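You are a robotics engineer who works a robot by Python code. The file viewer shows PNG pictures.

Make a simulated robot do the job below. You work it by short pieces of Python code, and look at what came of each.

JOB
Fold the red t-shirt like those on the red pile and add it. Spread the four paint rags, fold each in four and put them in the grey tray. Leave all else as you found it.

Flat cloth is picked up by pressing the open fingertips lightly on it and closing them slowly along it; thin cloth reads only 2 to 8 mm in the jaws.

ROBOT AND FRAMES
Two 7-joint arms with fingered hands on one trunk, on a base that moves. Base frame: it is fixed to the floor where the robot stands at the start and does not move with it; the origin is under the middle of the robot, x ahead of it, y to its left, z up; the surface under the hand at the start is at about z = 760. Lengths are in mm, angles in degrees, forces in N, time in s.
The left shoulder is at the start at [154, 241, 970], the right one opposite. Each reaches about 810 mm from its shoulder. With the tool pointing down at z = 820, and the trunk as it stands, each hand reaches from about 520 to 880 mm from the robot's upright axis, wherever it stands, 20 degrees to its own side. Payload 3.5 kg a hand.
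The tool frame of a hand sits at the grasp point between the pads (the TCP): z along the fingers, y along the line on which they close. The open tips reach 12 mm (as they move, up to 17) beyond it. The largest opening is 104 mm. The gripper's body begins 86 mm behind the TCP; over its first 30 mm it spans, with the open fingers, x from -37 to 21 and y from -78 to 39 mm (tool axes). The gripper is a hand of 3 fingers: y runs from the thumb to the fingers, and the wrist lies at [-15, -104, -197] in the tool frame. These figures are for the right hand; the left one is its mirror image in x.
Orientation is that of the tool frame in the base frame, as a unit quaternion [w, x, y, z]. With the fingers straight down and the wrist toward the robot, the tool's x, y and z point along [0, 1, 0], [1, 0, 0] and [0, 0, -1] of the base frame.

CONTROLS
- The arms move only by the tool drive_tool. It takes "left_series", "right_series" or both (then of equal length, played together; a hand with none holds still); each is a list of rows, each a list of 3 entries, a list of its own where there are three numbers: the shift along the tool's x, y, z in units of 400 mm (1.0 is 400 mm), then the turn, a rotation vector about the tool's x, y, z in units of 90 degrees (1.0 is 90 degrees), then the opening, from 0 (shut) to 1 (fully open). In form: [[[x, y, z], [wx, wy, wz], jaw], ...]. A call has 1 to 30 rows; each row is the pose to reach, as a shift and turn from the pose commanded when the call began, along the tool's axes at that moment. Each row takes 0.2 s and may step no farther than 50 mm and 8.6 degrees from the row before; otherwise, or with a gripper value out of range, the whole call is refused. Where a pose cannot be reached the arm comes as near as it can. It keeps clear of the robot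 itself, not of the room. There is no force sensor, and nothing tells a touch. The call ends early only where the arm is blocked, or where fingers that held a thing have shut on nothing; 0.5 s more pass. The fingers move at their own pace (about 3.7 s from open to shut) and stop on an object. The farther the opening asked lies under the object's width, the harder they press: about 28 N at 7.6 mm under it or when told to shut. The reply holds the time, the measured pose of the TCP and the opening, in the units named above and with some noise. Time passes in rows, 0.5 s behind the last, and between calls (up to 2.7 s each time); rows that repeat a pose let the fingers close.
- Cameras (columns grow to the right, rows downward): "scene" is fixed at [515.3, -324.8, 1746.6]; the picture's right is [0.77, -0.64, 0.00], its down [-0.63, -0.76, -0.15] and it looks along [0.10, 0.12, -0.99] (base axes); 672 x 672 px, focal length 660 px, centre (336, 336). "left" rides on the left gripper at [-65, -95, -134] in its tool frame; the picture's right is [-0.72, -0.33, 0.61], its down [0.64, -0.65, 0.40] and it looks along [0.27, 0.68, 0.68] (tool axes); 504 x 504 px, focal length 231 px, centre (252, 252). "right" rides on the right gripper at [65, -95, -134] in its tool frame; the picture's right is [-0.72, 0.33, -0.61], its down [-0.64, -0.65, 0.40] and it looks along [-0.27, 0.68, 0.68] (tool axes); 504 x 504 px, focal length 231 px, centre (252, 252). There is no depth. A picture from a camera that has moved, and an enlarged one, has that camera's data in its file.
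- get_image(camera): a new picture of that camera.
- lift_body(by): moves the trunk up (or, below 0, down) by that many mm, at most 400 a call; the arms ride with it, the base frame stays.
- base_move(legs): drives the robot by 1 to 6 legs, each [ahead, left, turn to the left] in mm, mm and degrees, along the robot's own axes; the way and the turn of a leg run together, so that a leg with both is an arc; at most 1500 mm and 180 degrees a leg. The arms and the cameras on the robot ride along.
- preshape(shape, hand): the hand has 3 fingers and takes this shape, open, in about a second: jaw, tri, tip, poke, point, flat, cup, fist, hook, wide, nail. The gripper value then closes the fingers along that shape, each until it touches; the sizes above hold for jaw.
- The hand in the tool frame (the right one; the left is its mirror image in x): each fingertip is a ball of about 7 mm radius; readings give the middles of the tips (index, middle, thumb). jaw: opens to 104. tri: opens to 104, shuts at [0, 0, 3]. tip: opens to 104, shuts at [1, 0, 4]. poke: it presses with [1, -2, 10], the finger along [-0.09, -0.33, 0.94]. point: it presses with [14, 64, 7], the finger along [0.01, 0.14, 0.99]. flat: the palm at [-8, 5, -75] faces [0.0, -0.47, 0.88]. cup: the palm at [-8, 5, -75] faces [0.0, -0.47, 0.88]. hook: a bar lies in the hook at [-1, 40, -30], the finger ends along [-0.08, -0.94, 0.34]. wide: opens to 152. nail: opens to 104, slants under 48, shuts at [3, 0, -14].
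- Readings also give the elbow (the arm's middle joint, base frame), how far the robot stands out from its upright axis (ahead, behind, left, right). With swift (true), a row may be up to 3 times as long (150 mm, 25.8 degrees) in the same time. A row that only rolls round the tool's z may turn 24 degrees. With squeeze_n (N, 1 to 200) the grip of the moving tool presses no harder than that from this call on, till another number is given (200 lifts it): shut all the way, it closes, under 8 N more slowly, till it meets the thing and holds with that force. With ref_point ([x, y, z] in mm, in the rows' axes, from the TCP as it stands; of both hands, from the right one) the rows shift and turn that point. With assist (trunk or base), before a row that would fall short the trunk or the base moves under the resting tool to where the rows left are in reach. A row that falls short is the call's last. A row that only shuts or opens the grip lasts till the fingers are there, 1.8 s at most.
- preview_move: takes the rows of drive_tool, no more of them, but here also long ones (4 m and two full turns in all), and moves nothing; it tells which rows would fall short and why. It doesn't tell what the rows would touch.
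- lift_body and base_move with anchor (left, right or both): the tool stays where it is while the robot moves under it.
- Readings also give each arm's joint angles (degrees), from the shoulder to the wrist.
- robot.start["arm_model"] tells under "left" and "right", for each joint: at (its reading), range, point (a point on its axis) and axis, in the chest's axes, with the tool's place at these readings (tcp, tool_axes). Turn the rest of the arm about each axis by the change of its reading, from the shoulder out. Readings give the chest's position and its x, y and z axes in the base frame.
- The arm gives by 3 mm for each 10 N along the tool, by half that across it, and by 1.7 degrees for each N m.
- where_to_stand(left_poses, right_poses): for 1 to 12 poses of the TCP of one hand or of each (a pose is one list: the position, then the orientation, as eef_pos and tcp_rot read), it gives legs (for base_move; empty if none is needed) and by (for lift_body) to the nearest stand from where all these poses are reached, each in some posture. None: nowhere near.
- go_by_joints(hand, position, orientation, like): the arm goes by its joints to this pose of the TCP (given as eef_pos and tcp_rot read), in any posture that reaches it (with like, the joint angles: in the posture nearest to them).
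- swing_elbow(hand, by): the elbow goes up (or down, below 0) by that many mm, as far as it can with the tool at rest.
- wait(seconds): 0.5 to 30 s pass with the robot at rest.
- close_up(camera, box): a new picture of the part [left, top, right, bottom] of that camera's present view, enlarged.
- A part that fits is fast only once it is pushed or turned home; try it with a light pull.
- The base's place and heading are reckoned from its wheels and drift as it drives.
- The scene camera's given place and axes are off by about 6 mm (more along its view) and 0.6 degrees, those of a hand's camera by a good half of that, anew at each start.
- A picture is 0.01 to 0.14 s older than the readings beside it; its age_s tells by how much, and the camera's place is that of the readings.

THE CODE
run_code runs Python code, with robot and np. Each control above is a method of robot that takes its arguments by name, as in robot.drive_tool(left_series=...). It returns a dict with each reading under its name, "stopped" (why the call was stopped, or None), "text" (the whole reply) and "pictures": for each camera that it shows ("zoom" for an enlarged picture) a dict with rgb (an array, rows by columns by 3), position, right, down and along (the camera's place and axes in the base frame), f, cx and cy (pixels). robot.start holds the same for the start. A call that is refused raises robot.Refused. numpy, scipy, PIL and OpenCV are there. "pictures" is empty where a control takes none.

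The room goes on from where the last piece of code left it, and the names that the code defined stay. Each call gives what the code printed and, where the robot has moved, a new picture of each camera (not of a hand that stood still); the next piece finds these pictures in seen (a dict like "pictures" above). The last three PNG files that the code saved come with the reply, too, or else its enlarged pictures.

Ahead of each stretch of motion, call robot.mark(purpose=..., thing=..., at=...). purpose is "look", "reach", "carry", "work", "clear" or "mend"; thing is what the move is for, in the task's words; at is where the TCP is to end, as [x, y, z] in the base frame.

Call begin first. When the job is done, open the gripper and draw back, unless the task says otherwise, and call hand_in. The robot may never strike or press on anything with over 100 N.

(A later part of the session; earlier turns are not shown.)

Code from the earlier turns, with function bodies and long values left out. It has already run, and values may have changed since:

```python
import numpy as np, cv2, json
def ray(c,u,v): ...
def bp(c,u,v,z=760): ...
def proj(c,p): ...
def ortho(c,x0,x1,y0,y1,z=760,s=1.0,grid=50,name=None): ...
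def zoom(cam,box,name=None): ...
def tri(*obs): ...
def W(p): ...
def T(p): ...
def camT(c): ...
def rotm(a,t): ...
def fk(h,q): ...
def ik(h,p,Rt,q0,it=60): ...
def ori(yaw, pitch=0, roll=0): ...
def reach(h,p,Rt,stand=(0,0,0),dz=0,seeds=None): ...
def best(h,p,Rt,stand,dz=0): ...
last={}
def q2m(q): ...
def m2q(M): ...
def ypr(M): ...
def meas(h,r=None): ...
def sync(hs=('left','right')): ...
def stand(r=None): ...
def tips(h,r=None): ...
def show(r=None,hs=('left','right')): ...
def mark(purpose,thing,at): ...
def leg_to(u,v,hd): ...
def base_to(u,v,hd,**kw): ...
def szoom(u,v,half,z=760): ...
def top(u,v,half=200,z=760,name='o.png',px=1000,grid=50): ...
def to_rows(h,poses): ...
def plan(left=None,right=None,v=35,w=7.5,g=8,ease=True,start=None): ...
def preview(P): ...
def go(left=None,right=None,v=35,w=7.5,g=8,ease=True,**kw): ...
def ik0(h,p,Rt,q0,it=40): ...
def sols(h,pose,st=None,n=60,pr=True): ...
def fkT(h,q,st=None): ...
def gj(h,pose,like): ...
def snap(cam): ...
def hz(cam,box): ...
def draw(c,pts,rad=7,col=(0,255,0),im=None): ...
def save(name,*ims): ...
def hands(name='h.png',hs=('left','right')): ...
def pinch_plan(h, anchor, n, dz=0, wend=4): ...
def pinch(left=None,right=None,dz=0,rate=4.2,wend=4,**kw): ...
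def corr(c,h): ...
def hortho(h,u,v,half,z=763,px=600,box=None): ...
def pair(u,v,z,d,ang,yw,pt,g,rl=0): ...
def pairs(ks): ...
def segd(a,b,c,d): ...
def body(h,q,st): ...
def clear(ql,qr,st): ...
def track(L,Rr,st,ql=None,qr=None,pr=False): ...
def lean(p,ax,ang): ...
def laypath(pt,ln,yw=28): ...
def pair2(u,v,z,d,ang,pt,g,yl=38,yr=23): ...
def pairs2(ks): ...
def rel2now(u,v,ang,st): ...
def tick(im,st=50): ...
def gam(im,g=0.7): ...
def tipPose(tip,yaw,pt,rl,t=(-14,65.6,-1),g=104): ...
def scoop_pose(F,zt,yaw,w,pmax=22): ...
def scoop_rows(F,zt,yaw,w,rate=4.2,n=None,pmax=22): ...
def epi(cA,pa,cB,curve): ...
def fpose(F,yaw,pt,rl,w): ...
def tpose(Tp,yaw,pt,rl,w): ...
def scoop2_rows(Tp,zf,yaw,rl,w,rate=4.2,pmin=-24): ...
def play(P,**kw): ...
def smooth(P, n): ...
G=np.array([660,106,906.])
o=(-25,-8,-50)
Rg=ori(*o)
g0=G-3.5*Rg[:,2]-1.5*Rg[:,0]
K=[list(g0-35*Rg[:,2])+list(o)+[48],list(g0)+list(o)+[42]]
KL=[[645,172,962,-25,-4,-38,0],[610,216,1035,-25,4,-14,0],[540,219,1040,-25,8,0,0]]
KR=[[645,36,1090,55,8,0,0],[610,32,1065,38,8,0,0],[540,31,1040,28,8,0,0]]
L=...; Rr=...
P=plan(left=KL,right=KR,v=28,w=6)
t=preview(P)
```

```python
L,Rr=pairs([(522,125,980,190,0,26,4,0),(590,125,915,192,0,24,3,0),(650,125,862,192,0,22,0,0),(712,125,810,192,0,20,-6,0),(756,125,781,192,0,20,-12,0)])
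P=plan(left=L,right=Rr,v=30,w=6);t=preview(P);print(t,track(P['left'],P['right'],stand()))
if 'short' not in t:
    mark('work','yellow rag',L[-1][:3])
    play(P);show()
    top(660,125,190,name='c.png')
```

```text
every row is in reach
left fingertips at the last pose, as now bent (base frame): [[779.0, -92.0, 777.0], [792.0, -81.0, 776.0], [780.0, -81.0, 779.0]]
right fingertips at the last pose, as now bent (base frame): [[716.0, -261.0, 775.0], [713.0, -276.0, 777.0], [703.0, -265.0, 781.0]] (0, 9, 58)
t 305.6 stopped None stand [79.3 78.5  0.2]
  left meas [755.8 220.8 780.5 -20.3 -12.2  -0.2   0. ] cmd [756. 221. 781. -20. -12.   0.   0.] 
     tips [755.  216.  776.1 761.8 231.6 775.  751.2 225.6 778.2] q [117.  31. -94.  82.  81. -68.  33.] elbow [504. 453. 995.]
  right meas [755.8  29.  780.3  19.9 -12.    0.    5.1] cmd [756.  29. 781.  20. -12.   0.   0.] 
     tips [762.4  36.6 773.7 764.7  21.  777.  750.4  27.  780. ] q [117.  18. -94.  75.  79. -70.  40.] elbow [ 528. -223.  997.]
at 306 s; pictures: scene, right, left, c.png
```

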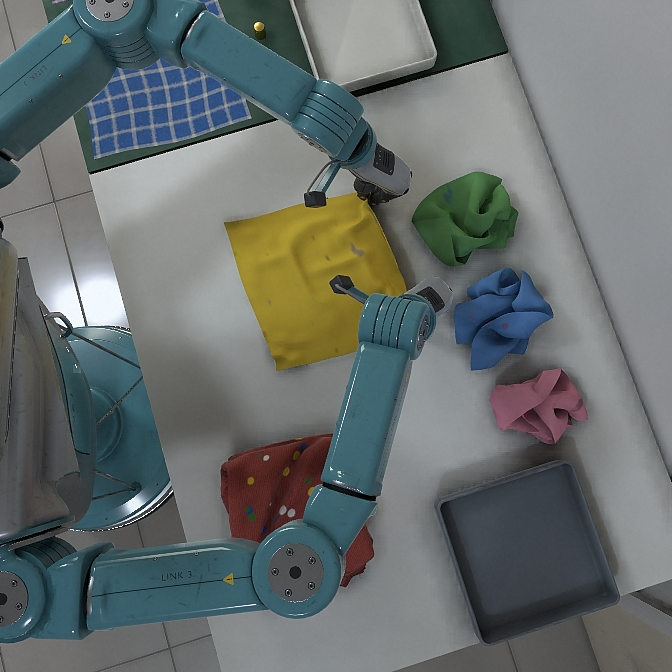

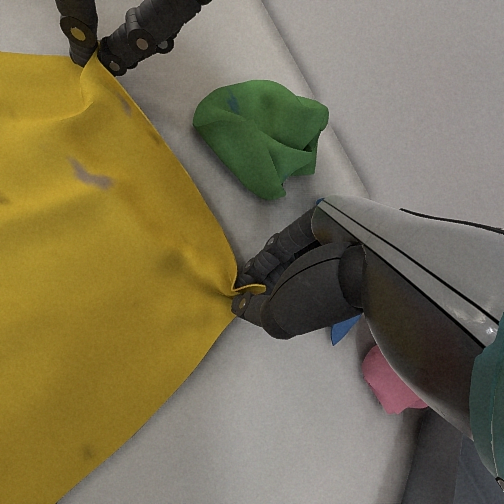

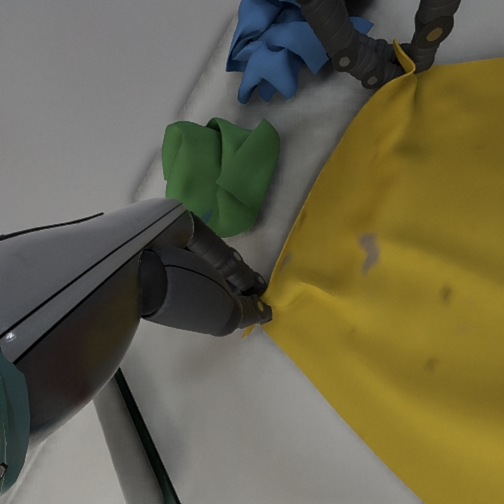

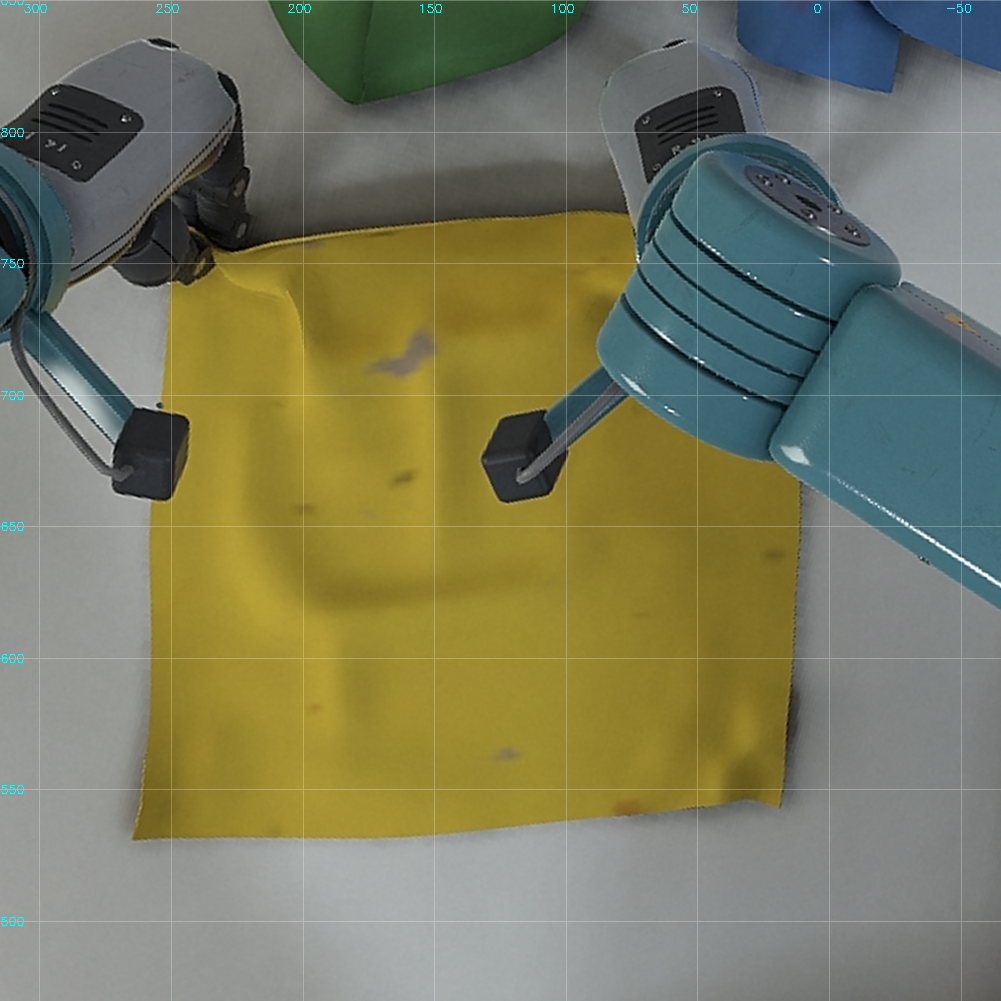

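```python
for pt,yw in[(15,30),(8,30),(0,30),(10,40)]:
    KL=[[738,221,822,-22,-8,0,0],[700,221,856,-24,-3,0,0],[650,221,868,-26,pt*.3,0,0],[595,220,842,-yw,pt*.7,0,0],[556,220,785,-yw,pt,0,0],[530,220,790,-yw,pt,0,0]]
    KR=[[740,29,822,22,-8,0,0],[704,29,856,24,-3,0,0],[657,29,866,26,pt*.3,0,0],[606,30,840,yw,pt*.7,0,0],[570,30,785,yw,pt,0,0],[544,30,790,yw,pt,0,0]]
    P=plan(left=KL,right=KR,v=30,w=6);print(pt,yw,preview(P)[:420],track(P['left'],P['right'],stand()))
```

```text
15 30 left hand would fall short: row 9, 10, 11, 12 (row 9: joint 4 at its end (1 is at the shoulder); short by 6.0 mm and 1.0 degrees; the last pose is in reach with the trunk moved by 100.0 mm; with assist the robot looks for a place from which the rows are in reach)
right hand would fall short: row 11, 12 (row 11: joint 4 at its end (1 is at the shoulder); short by 10.0 mm and 0.0 degrees; the last pose is in reach with (133, 2, 62)
8 30 left hand would fall short: row 10, 11, 12 (row 10: joint 4 at its end (1 is at the shoulder); short by 6.0 mm and 0.0 degrees; the last pose is in reach with the trunk moved by 100.0 mm; with assist the robot looks for a place from which the rows are in reach)
left fingertips at the last pose, as now bent (base frame): [[571.0, -6.0, 786.0], [585.0, 3.0, 786.0], [573.0, 4.0, 787.0]]
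right fingertips at the last pose (87, 2, 62)
0 30 left hand would fall short: row 11, 12 (row 11: joint 4 at its end (1 is at the shoulder); short by 5.0 mm and 0.0 degrees; the last pose is in reach with the trunk moved by 50.0 mm; with assist the robot looks for a place from which the rows are in reach)
left fingertips at the last pose, as now bent (base frame): [[570.0, -6.0, 786.0], [585.0, 3.0, 785.0], [573.0, 4.0, 787.0]]
right fingertips at the last pose, as  (40, 2, 62)
10 40 left hand would fall short: row 11, 12 (row 11: joint 4 at its end (1 is at the shoulder); short by 20.0 mm and 0.0 degrees; the last pose is in reach with the trunk moved by 100.0 mm; with assist the robot looks for a place from which the rows are in reach)
left fingertips at the last pose, as now bent (base frame): [[570.0, -5.0, 786.0], [586.0, 0.0, 786.0], [574.0, 4.0, 786.0]]
right fingertips at the last pose, a (73, 2, 63)
at 306 s; pictures: scene
```

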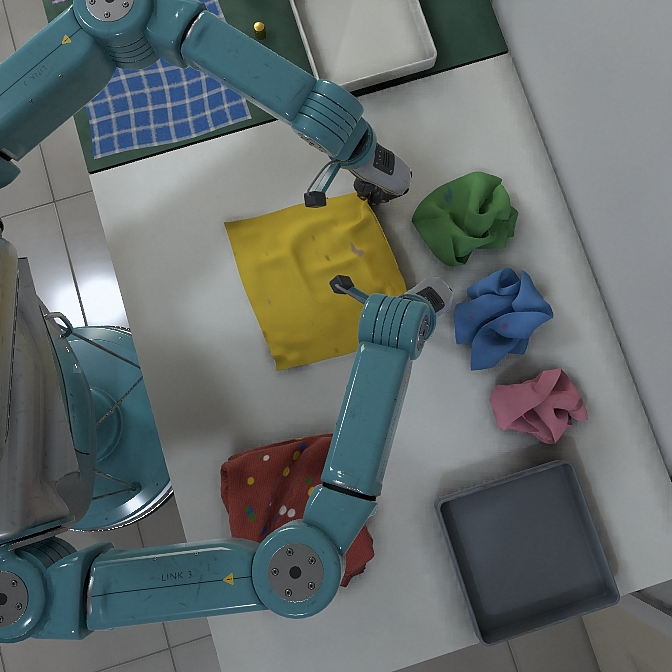

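```python
mark('work','yellow rag',[556,220,785])
r=robot.base_move(legs=[[-55,0,0]],anchor='both');last['r']=r;show();sync()
pt,yw=15,28
KL=[[738,221,822,-22,-8,0,0],[700,221,856,-24,-3,0,0],[650,221,868,-26,pt*.3,0,0],[597,220,842,-yw,pt*.7,0,0],[560,219,787,-yw,pt,0,0]]
KR=[[740,29,822,22,-8,0,0],[704,29,856,24,-3,0,0],[657,29,866,26,pt*.3,0,0],[608,29,840,yw,pt*.7,0,0],[574,28,787,yw,pt,0,0]]
P=plan(left=KL,right=KR,v=30,w=6);t=preview(P);print(t[:300],track(P['left'],P['right'],stand()))
if 'short' not in t:
    play(P);show()
    top(620,125,170,name='c.png')
    save('a.png',hortho('left',560,220,70,z=765),hortho('right',570,30,70,z=765))
```

```text
t 307.5 stopped None stand [27.  80.6 -0.1]
  left meas [756.6 220.5 781.  -20.3 -12.   -0.2   0. ] cmd [756. 221. 781. -20. -12.   0.   0.] 
     tips [755.8 215.6 776.6 762.6 231.2 775.5 752.  225.3 778.7] q [115.  22. -91.  60.  84. -68.  20.] elbow [469. 406. 988.]
  right meas [756.4  28.7 781.   19.8 -11.9  -0.1   5.1] cmd [756.  29. 781.  20. -12.   0.   0.] 
     tips [763.   36.3 774.4 765.2  20.6 777.7 751.   26.7 780.7] q [114.   8. -91.  51.  82. -68.  25.] elbow [ 480. -174.  988.]
every row is in reach
left fingertips at the last pose, as now bent (base frame): [[599.0, -19.0, 783.0], [613.0, -10.0, 783.0], [601.0, -9.0, 783.0]]
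right fingertips at the last pose, as now bent (base frame): [[549.0, -190.0, 785.0], [547.0, -205.0, 786.0], [535.0, -196.0, 784.0]] (0, 4, 62)
t 310.2 stopped None stand [26.9 80.6 -0.1]
  left meas [559.1 218.7 787.3 -28.1  14.9   0.1   0. ] cmd [560. 219. 787. -28.  15.   0.   0.] 
     tips [559.3 213.2 783.8 568.5 227.5 783.3 556.3 224.1 782.8] q [108.  61. -91. 139.  40. -59.  64.] elbow [349. 571. 961.]
  right meas [573.4  28.3 786.9  28.   14.9   0.    5.1] cmd [574.  28. 787.  28.  15.   0.   0.] 
     tips [580.6  37.6 785.  584.1  21.9 786.4 569.   25.8 784. ] q [110.  41. -94. 132.  36. -68.  75.] elbow [ 425. -335.  967.]
at 310 s; pictures: scene, right, left, c.png, a.png
```

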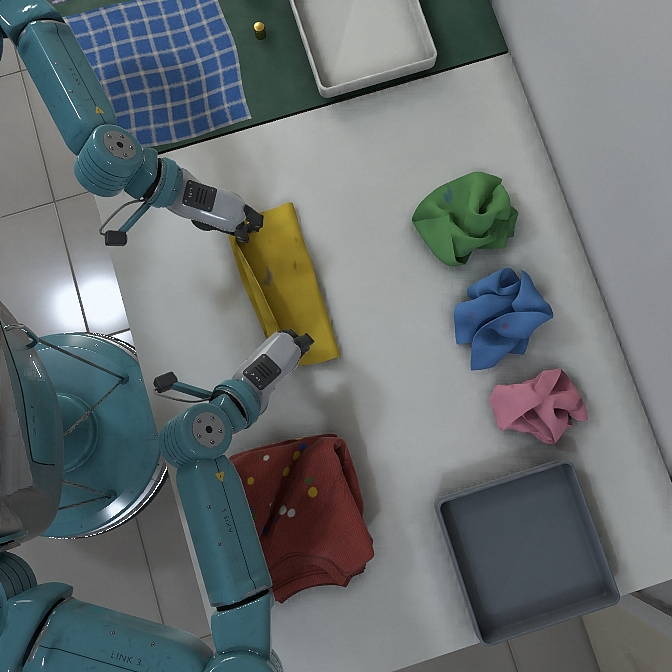

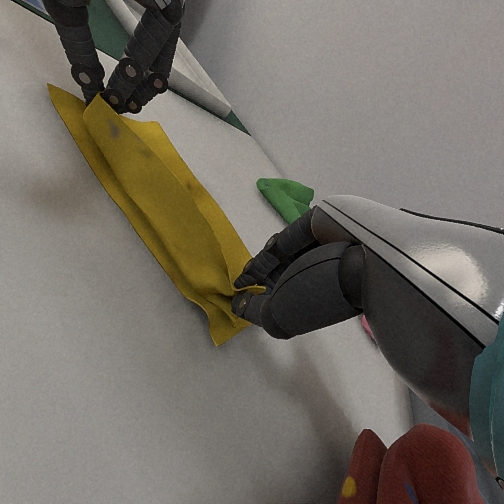

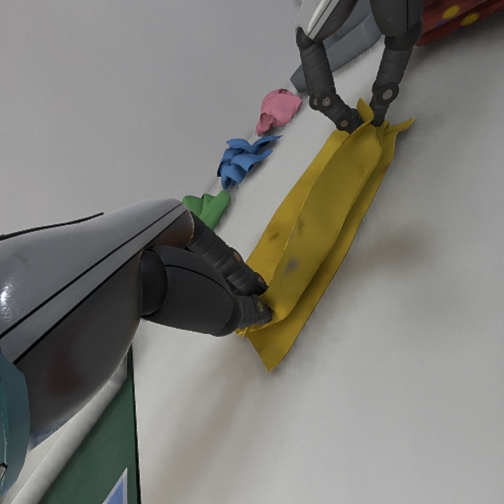

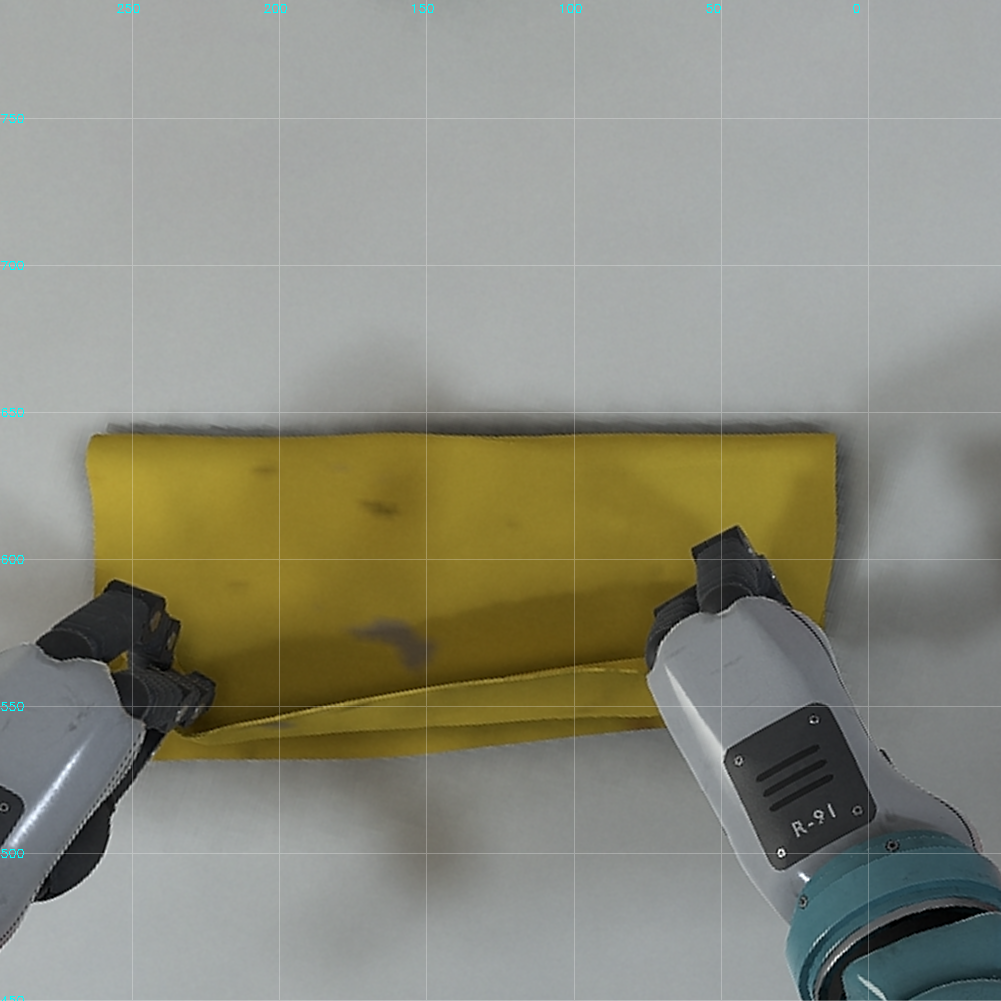

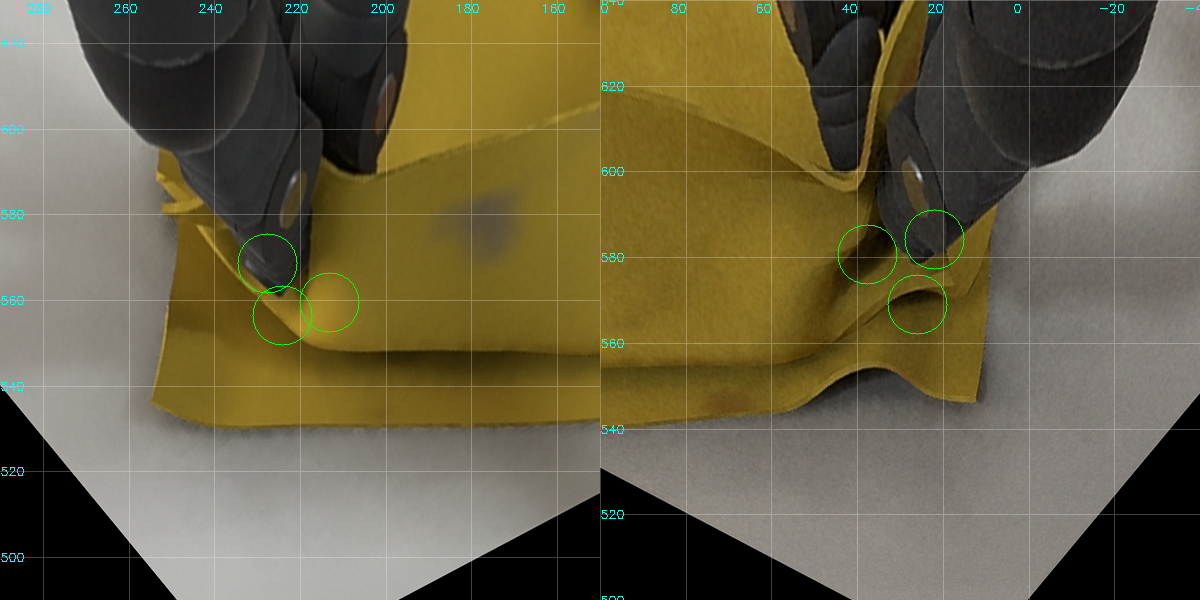

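```python
cl=corr(hz('left',[210,100,470,360]),'left');cr=corr(hz('right',[30,90,290,350]),'right');cs=szoom(580,130,140,780)
save('a.png',gam(cl['rgb'],0.9),gam(cr['rgb'],0.8),cs['rgb'])
```

```text
at 310 s; pictures: a.png
```

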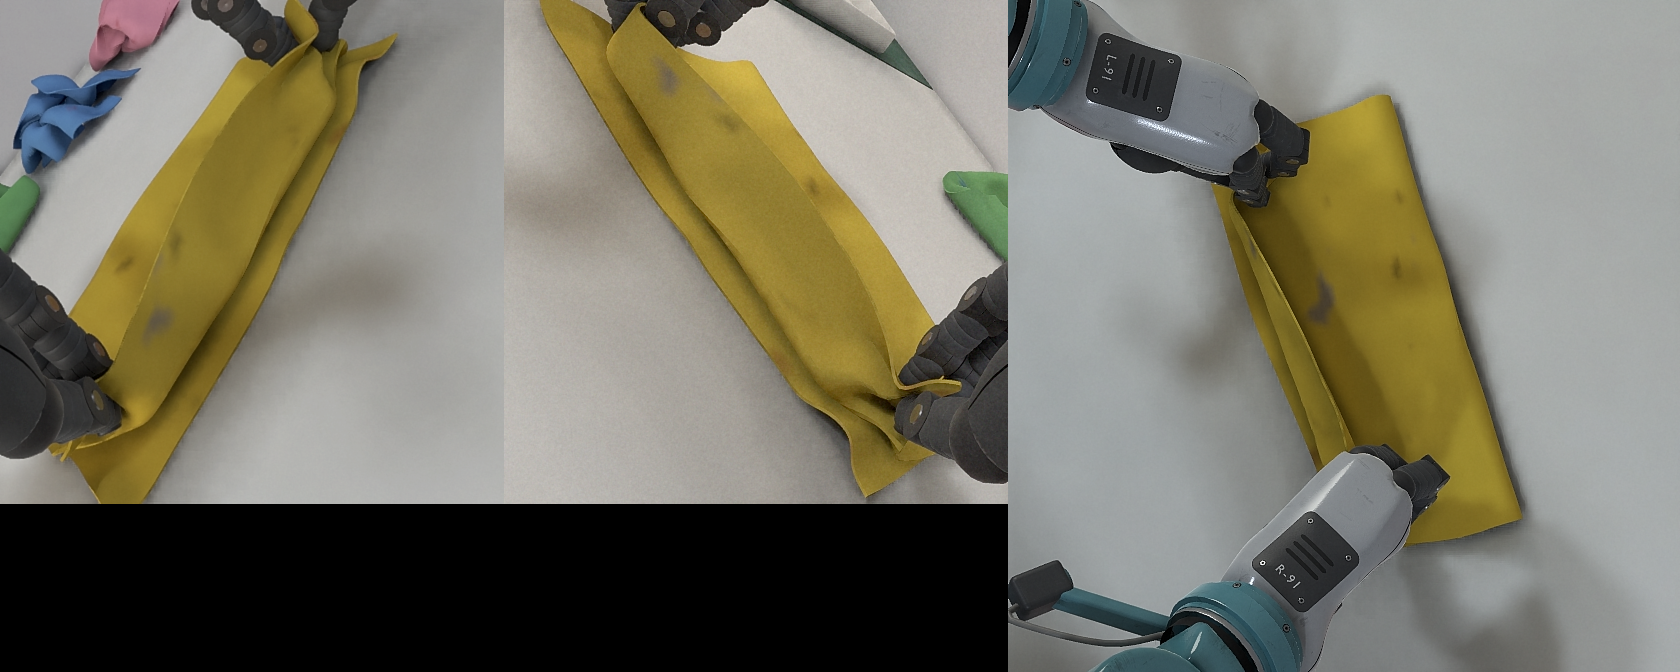

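```python
edge_s=[(228,196),(245,235),(275,290),(305,360),(335,420),(347,450)]
for pa in [(125,335),(152,268),(182,200),(210,135),(245,85)]:
    print(pa,epi(cl,pa,cs,edge_s))
print('corner R tab',tri((cl,299,1),(cr,456,383)))
print('near corners',bp(cs,203,185,763),bp(cr,363,496,763),bp(cl,396,35,763),bp(cl,125,525,763))
print('crease',bp(cs,382,96,768),bp(cs,514,518,768),tri((cs,382,96),(cr,245,62)),tri((cs,514,518),(cl,241,60)))
```

```text
(125, 335) (array([548.1, 196.8, 797.6]), [0.1, 0.1])
(152, 268) (array([553.7, 169.3, 800.2]), [0.1, 0.1])
(182, 200) (array([557.8, 138.9, 803.6]), [0.1, 0.1])
(210, 135) (array([562. , 107.8, 807.3]), [0.1, 0.1])
(245, 85) (array([566.9,  75.1, 804.1]), [0.1, 0.1])
corner R tab (array([567.6,  26.3, 807.9]), [2.4, 2.4])
near corners [531.8 241.4 763. ] [549.   12.1 763. ] [548.4   6.  763. ] [533.4 251.6 763. ]
crease [642.3 259.7 768. ] [642.3  10.  768. ] (array([641.8, 259.2, 770.8]), [0.6, 0.6]) (array([638.1,   5.4, 777.5]), [5.1, 5.1])
at 310 s; pictures: none, as the robot has not moved
```

```python
KL=[[600,219,822,-27,12,0,0],[655,219,838,-26,8,0,0],[625,218,822,-26,12,0,0],[592,216,785,-26,18,0,0]]
KR=[[615,28,822,27,12,0,0],[668,28,836,26,8,0,0],[642,27,820,26,12,0,0],[614,25,785,26,18,0,0]]
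P=plan(left=KL,right=KR,v=24,w=6);t=preview(P);print(t[:300],track(P['left'],P['right'],stand()))
if 'short' not in t:
    play(P);show()
    top(620,125,170,name='c.png')
```

```text
every row is in reach
left fingertips at the last pose, as now bent (base frame): [[627.0, -34.0, 782.0], [641.0, -24.0, 781.0], [629.0, -24.0, 780.0]]
right fingertips at the last pose, as now bent (base frame): [[585.0, -208.0, 784.0], [582.0, -224.0, 785.0], [571.0, -214.0, 782.0]] (0, 6, 119)
t 312.7 stopped None stand [26.9 80.6 -0.1]
  left meas [591.6 215.8 785.5 -26.   17.9  -0.1   0. ] cmd [592. 216. 785. -26.  18.   0.   0.] 
     tips [592.2 210.2 782.2 600.9 224.9 781.7 588.9 221.  780.7] q [107.  58. -92. 134.  35. -56.  66.] elbow [360. 562. 957.]
  right meas [613.8  24.9 784.8  26.   17.9  -0.    5.1] cmd [614.  25. 785.  26.  18.   0.   0.] 
     tips [621.4  34.1 783.5 624.3  18.2 784.7 609.5  22.7 781.7] q [110.  40. -95. 126.  33. -63.  75.] elbow [ 427. -333.  962.]
at 313 s; pictures: scene, right, left, c.png
```

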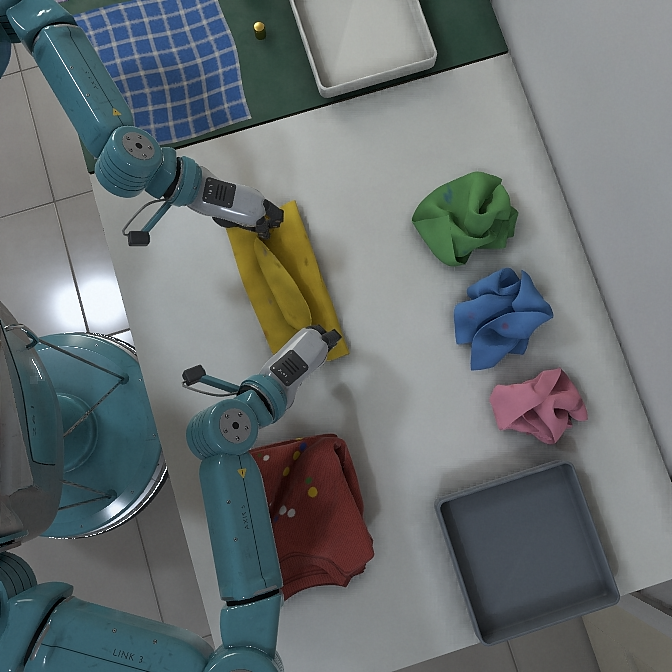

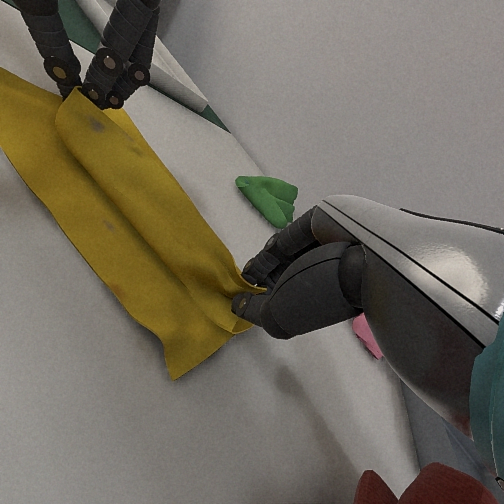

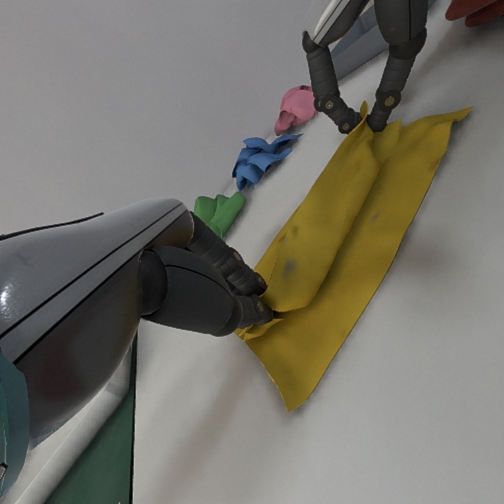

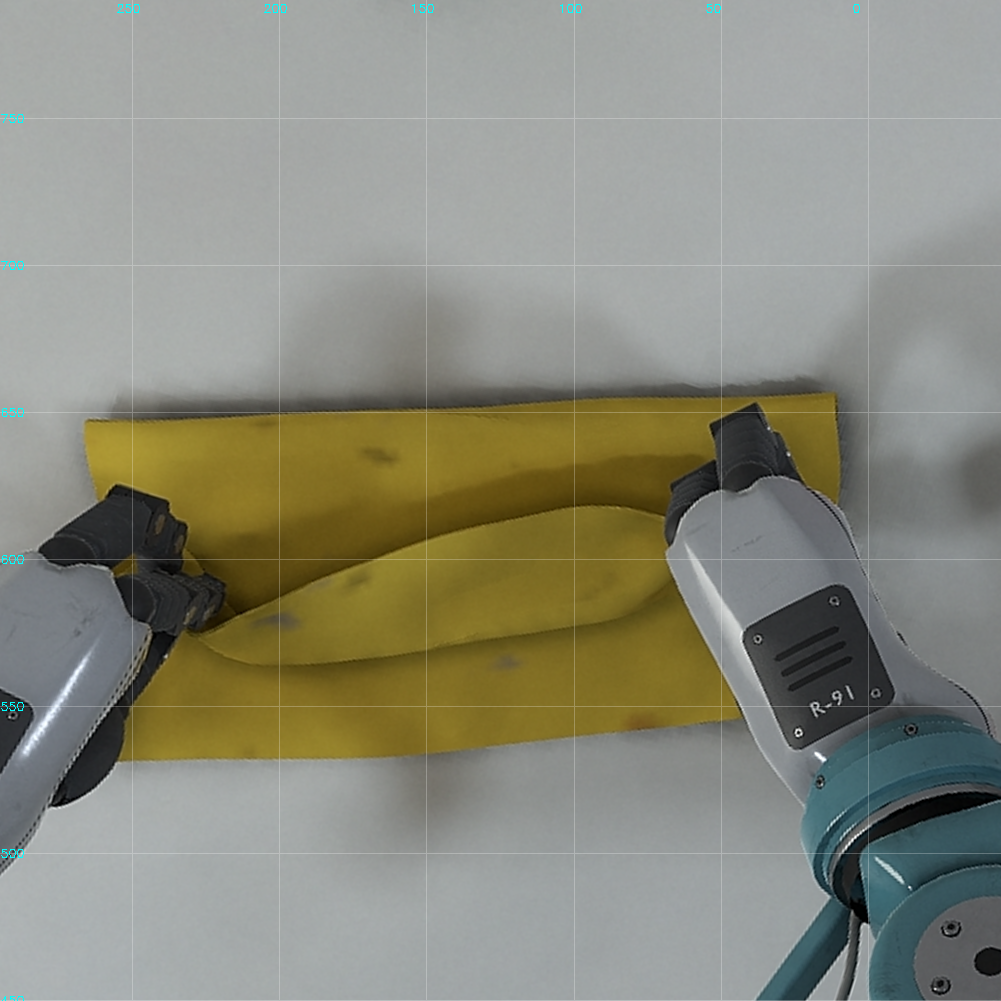

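```python
KL=[[568,218,786,-24,17,0,0]];KR=[[584,24,786,24,20,0,0]]
P=plan(left=KL,right=KR,v=14,w=6);t=preview(P);print(t[:200])
play(P)
KL=[[556,222,786,-22,12,0,24],[535,226,785,-20,3,0,28],[522,228,800,-20,-2,0,30]]
KR=[[572,20,786,22,15,0,24],[548,16,785,20,5,0,28],[534,14,800,20,0,0,30]]
P=plan(left=KL,right=KR,v=16,w=6,g=6);t=preview(P);print(t[:400])
top(620,125,170,name='c.png')
```

```text
every row is in reach
left fingertips at the last pose, as now bent (base frame): [[606.0, -23.0, 783.0], [620.0, -13.0, 782.0], [607.0, -12.0, 781.0]]
right fingertips at the last pose, as now bent (
every row is in reach
left fingertips at the last pose, as now bent (base frame): [[567.0, 5.0, 796.0], [580.0, 16.0, 795.0], [567.0, 15.0, 797.0]]
right fingertips at the last pose, as now bent (base frame): [[507.0, -189.0, 796.0], [503.0, -204.0, 798.0], [492.0, -193.0, 799.0]]
at 314 s; pictures: scene, right, left, c.png
```

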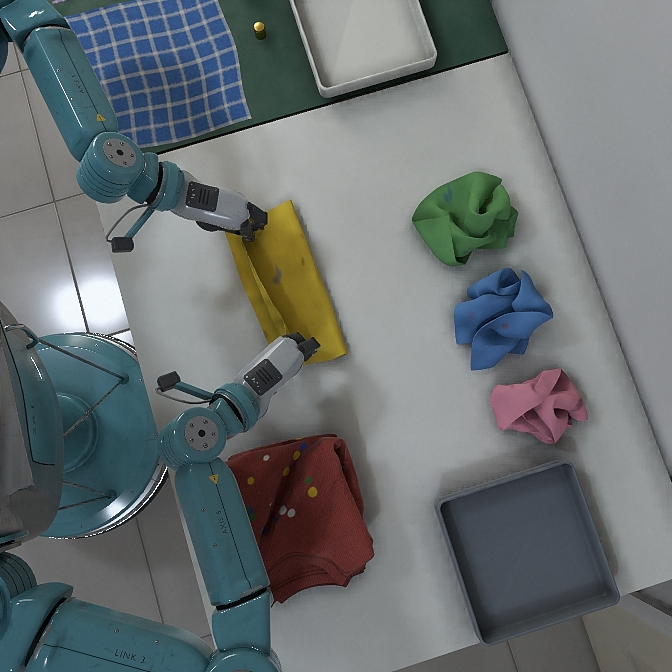

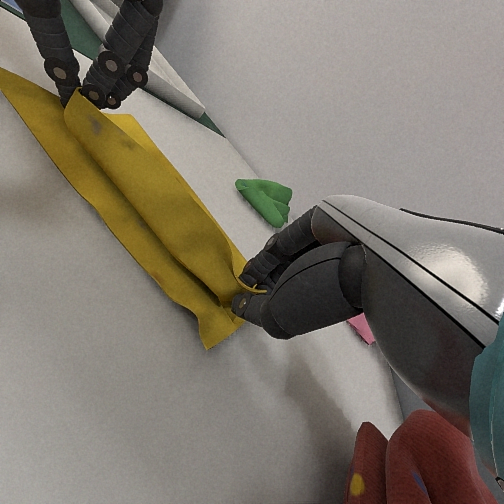

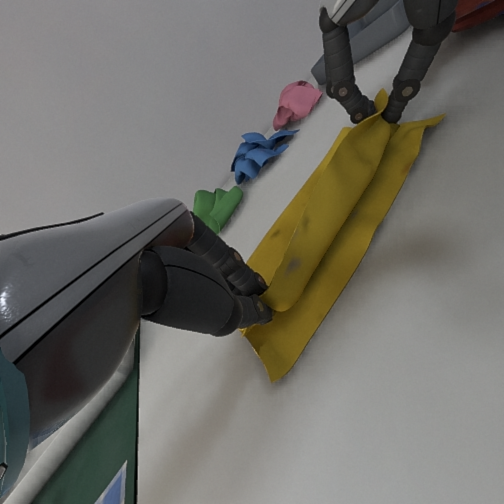

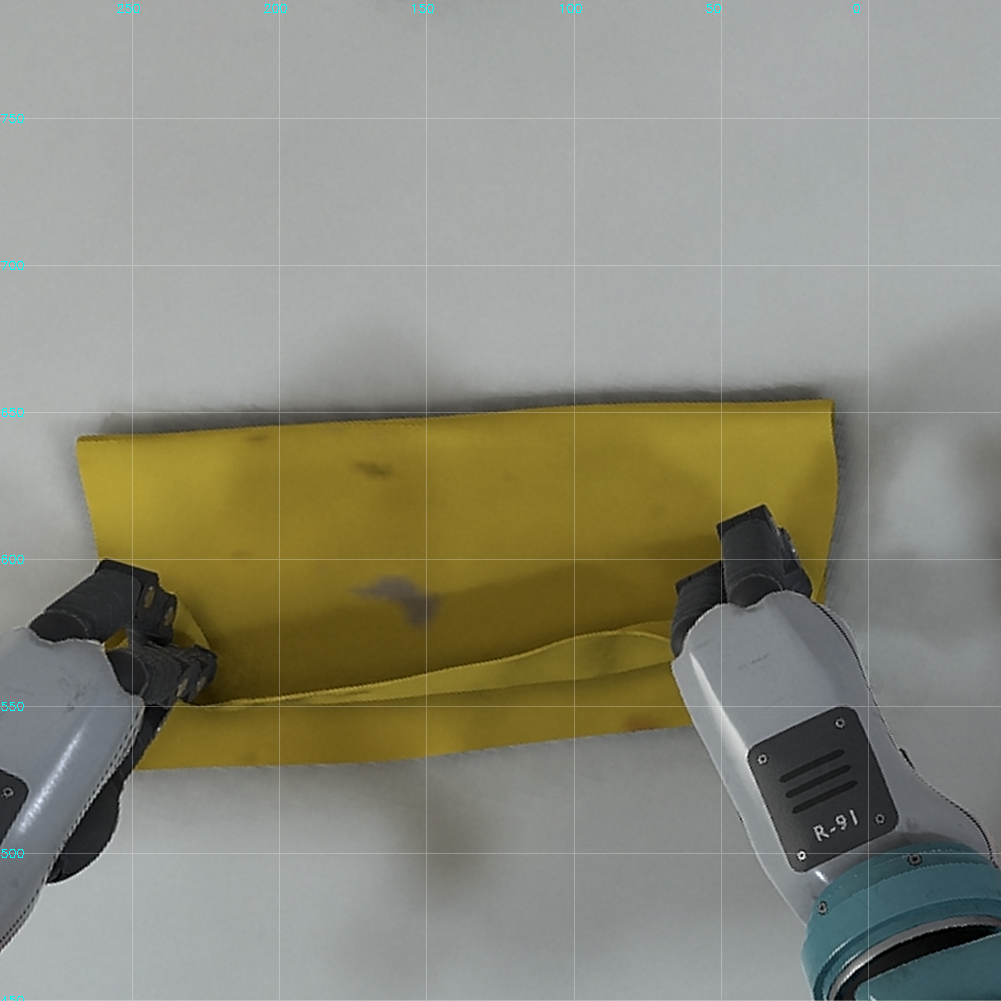

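```python
mark('clear','yellow rag',[522,260,860])
KL=[[556,222,786,-22,12,0,24],[535,226,786,-20,3,0,28],[522,230,802,-20,-2,0,30],[545,290,870,-25,0,0,34]]
KR=[[572,20,786,22,15,0,24],[548,16,786,20,5,0,28],[534,16,802,22,0,0,30],[545,60,870,45,0,0,38]]
P=plan(left=KL,right=KR,v=20,w=6,g=6);t=preview(P);print(t[:200],track(P['left'],P['right'],stand()))
if 'short' not in t:
    play(P);show()
    top(620,125,170,name='c.png')
```

```text
every row is in reach
left fingertips at the last pose, as now bent (base frame): [[612.0, 53.0, 866.0], [626.0, 63.0, 865.0], [613.0, 64.0, 867.0]]
right fingertips at the last pose, as now bent (bas (0, 3, 101)
t 317.5 stopped None stand [26.9 80.6 -0.1]
  left meas [544.9 289.7 870.4 -24.7  -0.   -0.1  34. ] cmd [545. 290. 870. -25.  -0.   0.  34.] 
     tips [564.1 274.6 866.5 570.5 290.1 867.1 523.1 299.7 867.1] q [122.  66. -81. 131.  81. -73.  43.] elbow [ 322.  586. 1006.]
  right meas [544.7  59.8 869.8  45.4  -0.1  -0.2  36.1] cmd [545.  60. 870.  45.   0.   0.  38.] 
     tips [557.8  82.6 865.2 570.4  70.4 865.6 525.9  40.3 866.8] q [121.  32. -82. 119.  78. -71.  45.] elbow [ 443. -298. 1022.]
at 317 s; pictures: scene, right, left, c.png
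```

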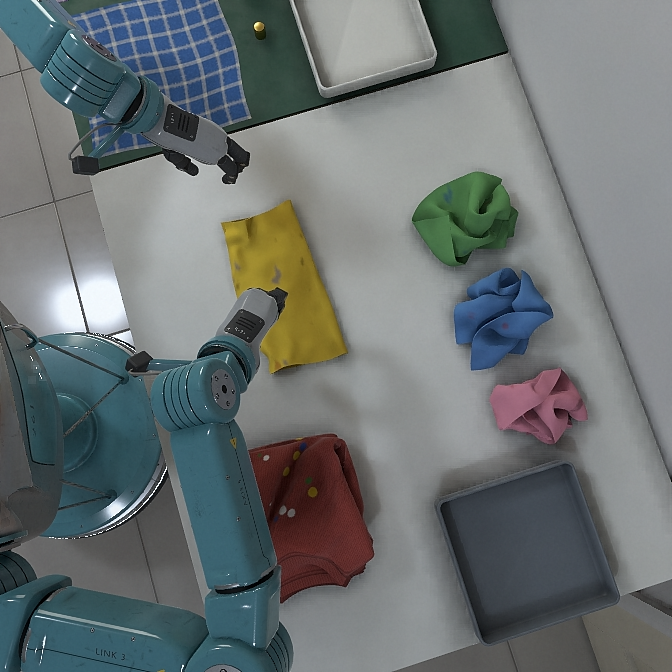

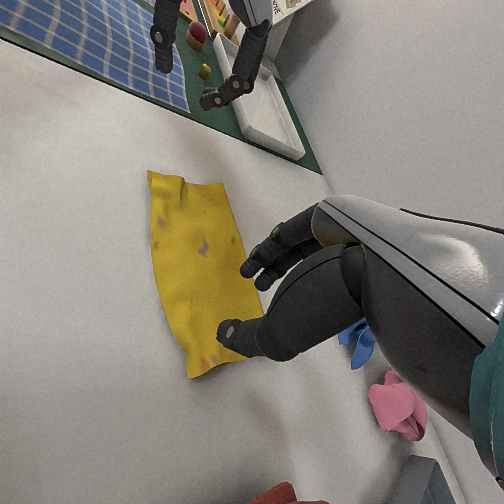

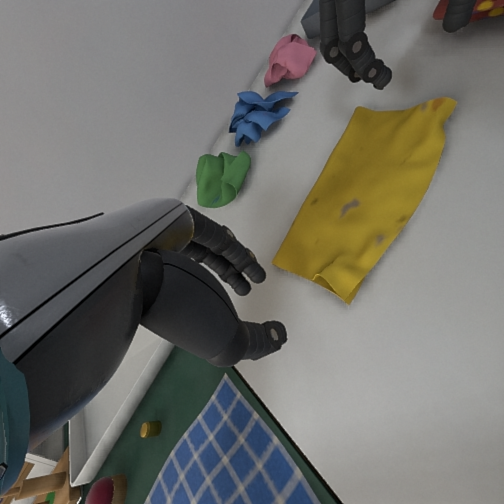

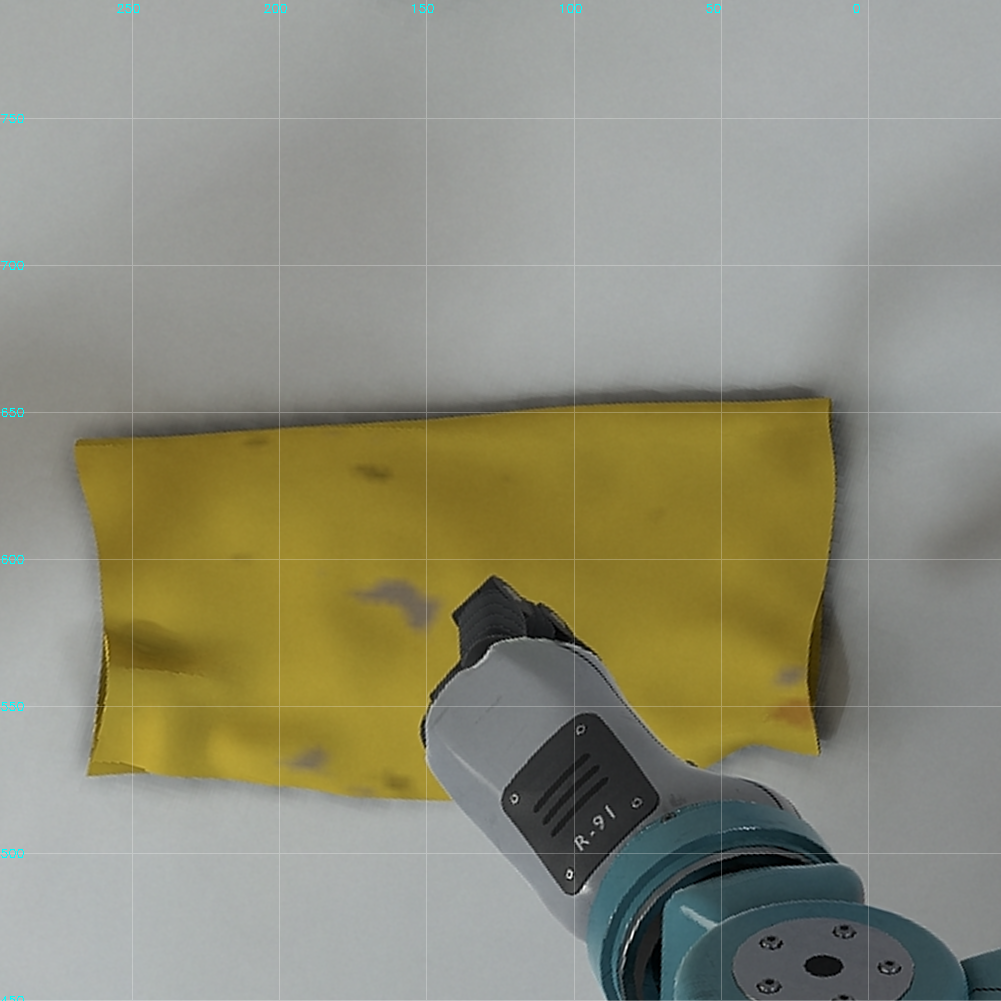

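```python
cl=corr(hz('left',[262,225,372,335]),'left');cl2=corr(hz('left',[350,60,460,170]),'left');cr=corr(hz('right',[170,300,280,410]),'right')
save('a.png',gam(cl['rgb'],0.9),gam(cl2['rgb'],0.9),gam(cr['rgb'],0.9))
save('b.png',hortho('left',585,235,80,z=765,box=[252,205,392,345]),hortho('right',585,235,80,z=765,box=[130,150,250,270]))
```

```text
at 317 s; pictures: a.png, b.png
```

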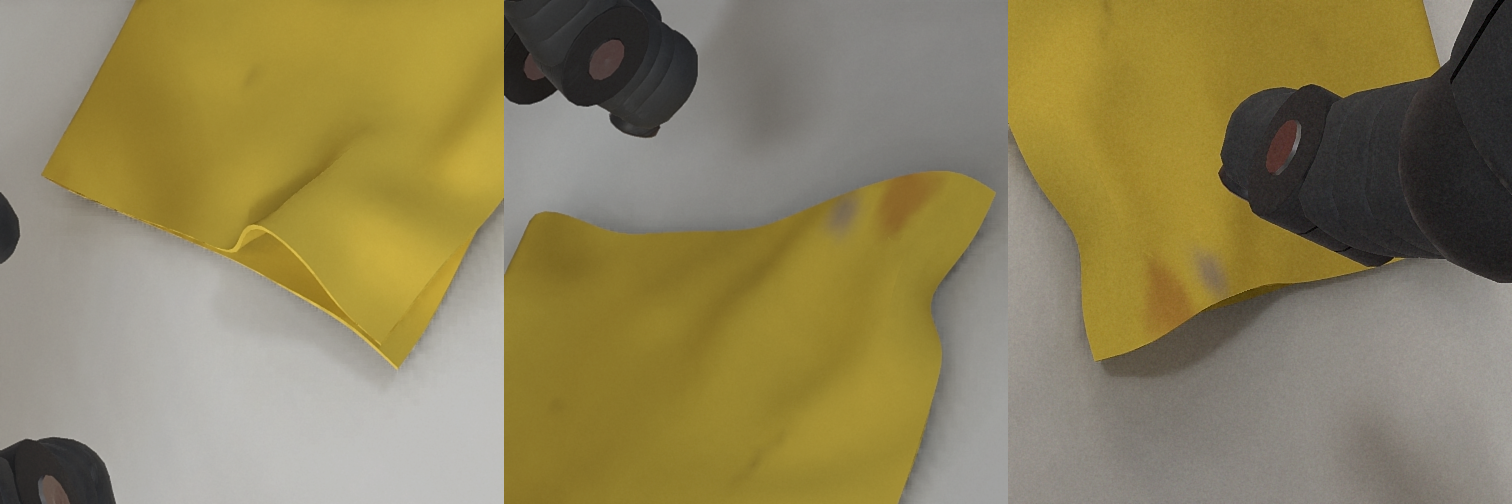

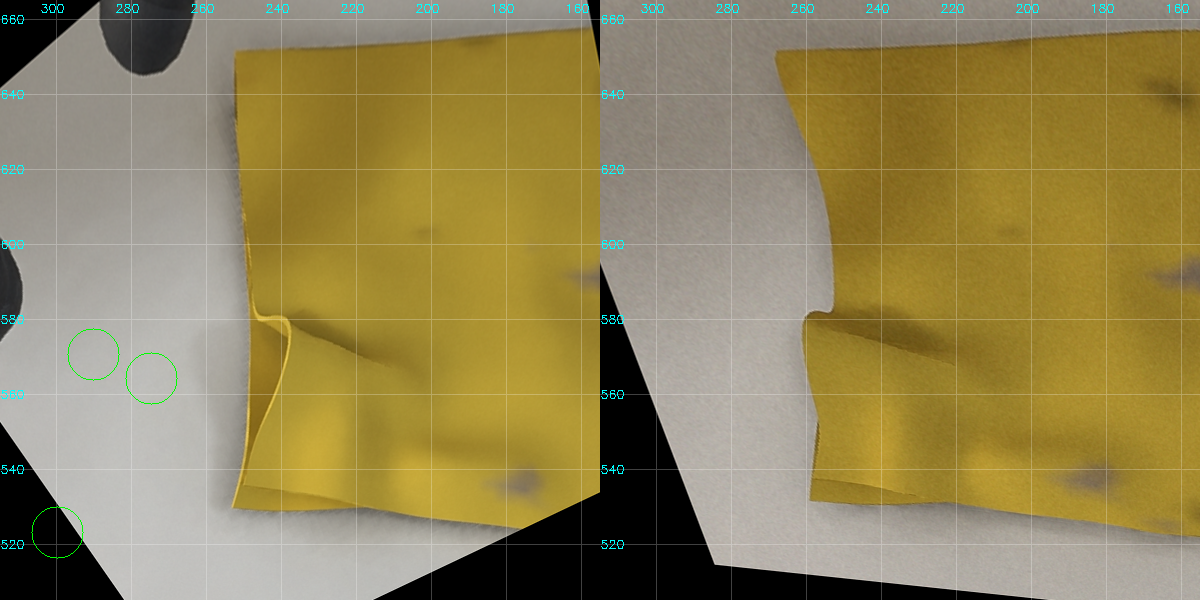

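```python
cs=szoom(585,20,62,770)
save('a.png',gam(cs['rgb'],0.8),gam(cr['rgb'],0.8))
topL=[(490,188),(460,175),(431,171),(380,182),(320,203),(256,228),(180,232),(115,232),(70,220),(40,212)]
for pa in [(89,360),(130,349),(165,330),(200,308),(240,289),(290,282),(330,277),(385,262)]:
    print(pa,epi(cr,pa,cl2,topL))
```

```text
(89, 360) (array([534.5,  10.6, 774.4]), [0.1, 0.1])
(130, 349) (array([541.2,  10.2, 779. ]), [0.0, 0.0])
(165, 330) (array([548.3,  11.4, 781.6]), [0.0, 0.0])
(200, 308) (array([557.3,  12.9, 781.5]), [0.0, 0.0])
(240, 289) (array([570. ,  13.1, 778.2]), [0.0, 0.0])
(290, 282) (array([588. ,   9.8, 771.3]), [0.0, 0.0])
(330, 277) (array([600.2,   7.3, 770.2]), [0.2, 0.2])
(385, 262) (array([617.8,   5.7, 771. ]), [0.0, 0.0])
at 317 s; pictures: a.png
```

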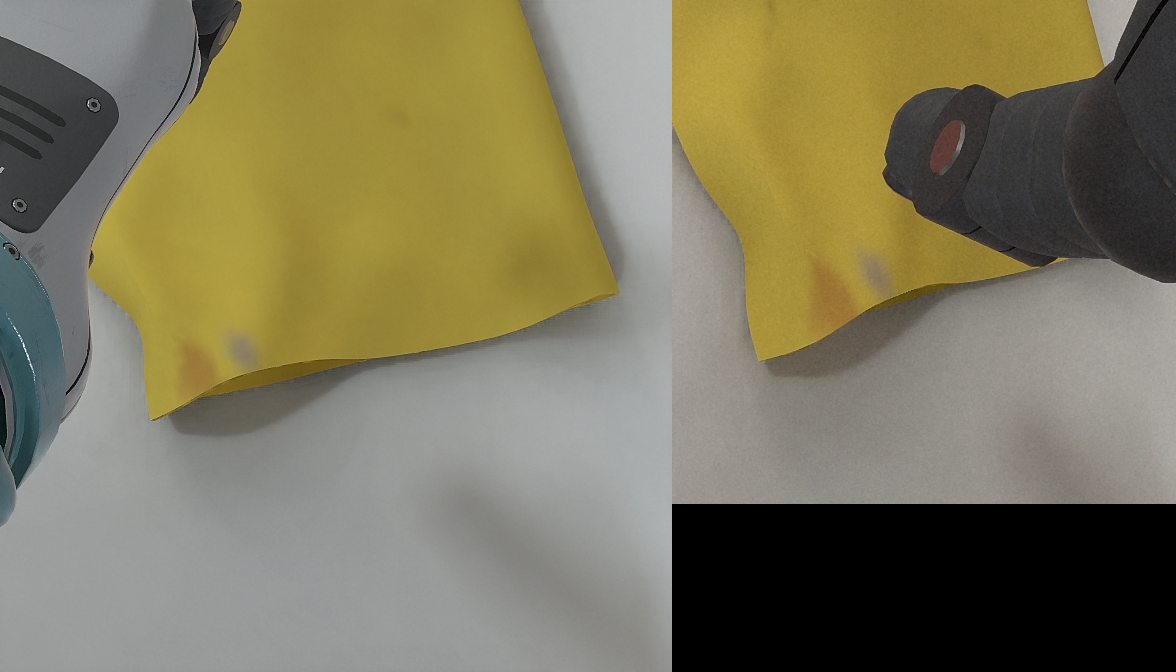

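```python
mark('reach','yellow rag',[603,228,769.5])
KL=[[570,360,880,-38,0,0,36],[590,400,880,-48,0,0,38]]
KR=[[580,160,850,74,0,0,44],[603,228,800,92,-1.3,0,46]]
P=plan(left=KL,right=KR,v=30,w=7);t=preview(P);print(t[:200],track(P['left'],P['right'],stand()))
if 'short' not in t:
    play(P);show()
    save('b.png',hortho('right',600,230,70,z=765),hortho('left',600,230,70,z=765,box=[260,100,440,280]))
```

```text
every row is in reach
left fingertips at the last pose, as now bent (base frame): [[701.0, 117.0, 876.0], [717.0, 122.0, 876.0], [691.0, 164.0, 877.0]]
right fingertips at the last pose, as now bent ( (0, 14, 97)
t 319.8 stopped None stand [26.9 80.6 -0.1]
  left meas [589.9 399.9 880.5 -48.2  -0.2   0.2  37.7] cmd [590. 400. 880. -48.   0.   0.  38.] 
     tips [602.  377.5 876.4 614.6 388.1 876.  572.9 420.6 878.1] q [117.  73. -76. 104. 106. -72. -17.] elbow [292. 601. 991.]
  right meas [602.3 228.3 799.6  92.1  -1.4   0.2  43.9] cmd [603.  228.  800.   92.   -1.3   0.   46. ] 
     tips [595.5 257.7 794.9 612.2 259.3 795.1 603.4 197.3 798. ] q [111.  -5. -82.  60. 103. -65. -31.] elbow [ 477. -108.  972.]
at 320 s; pictures: scene, right, left, b.png
```

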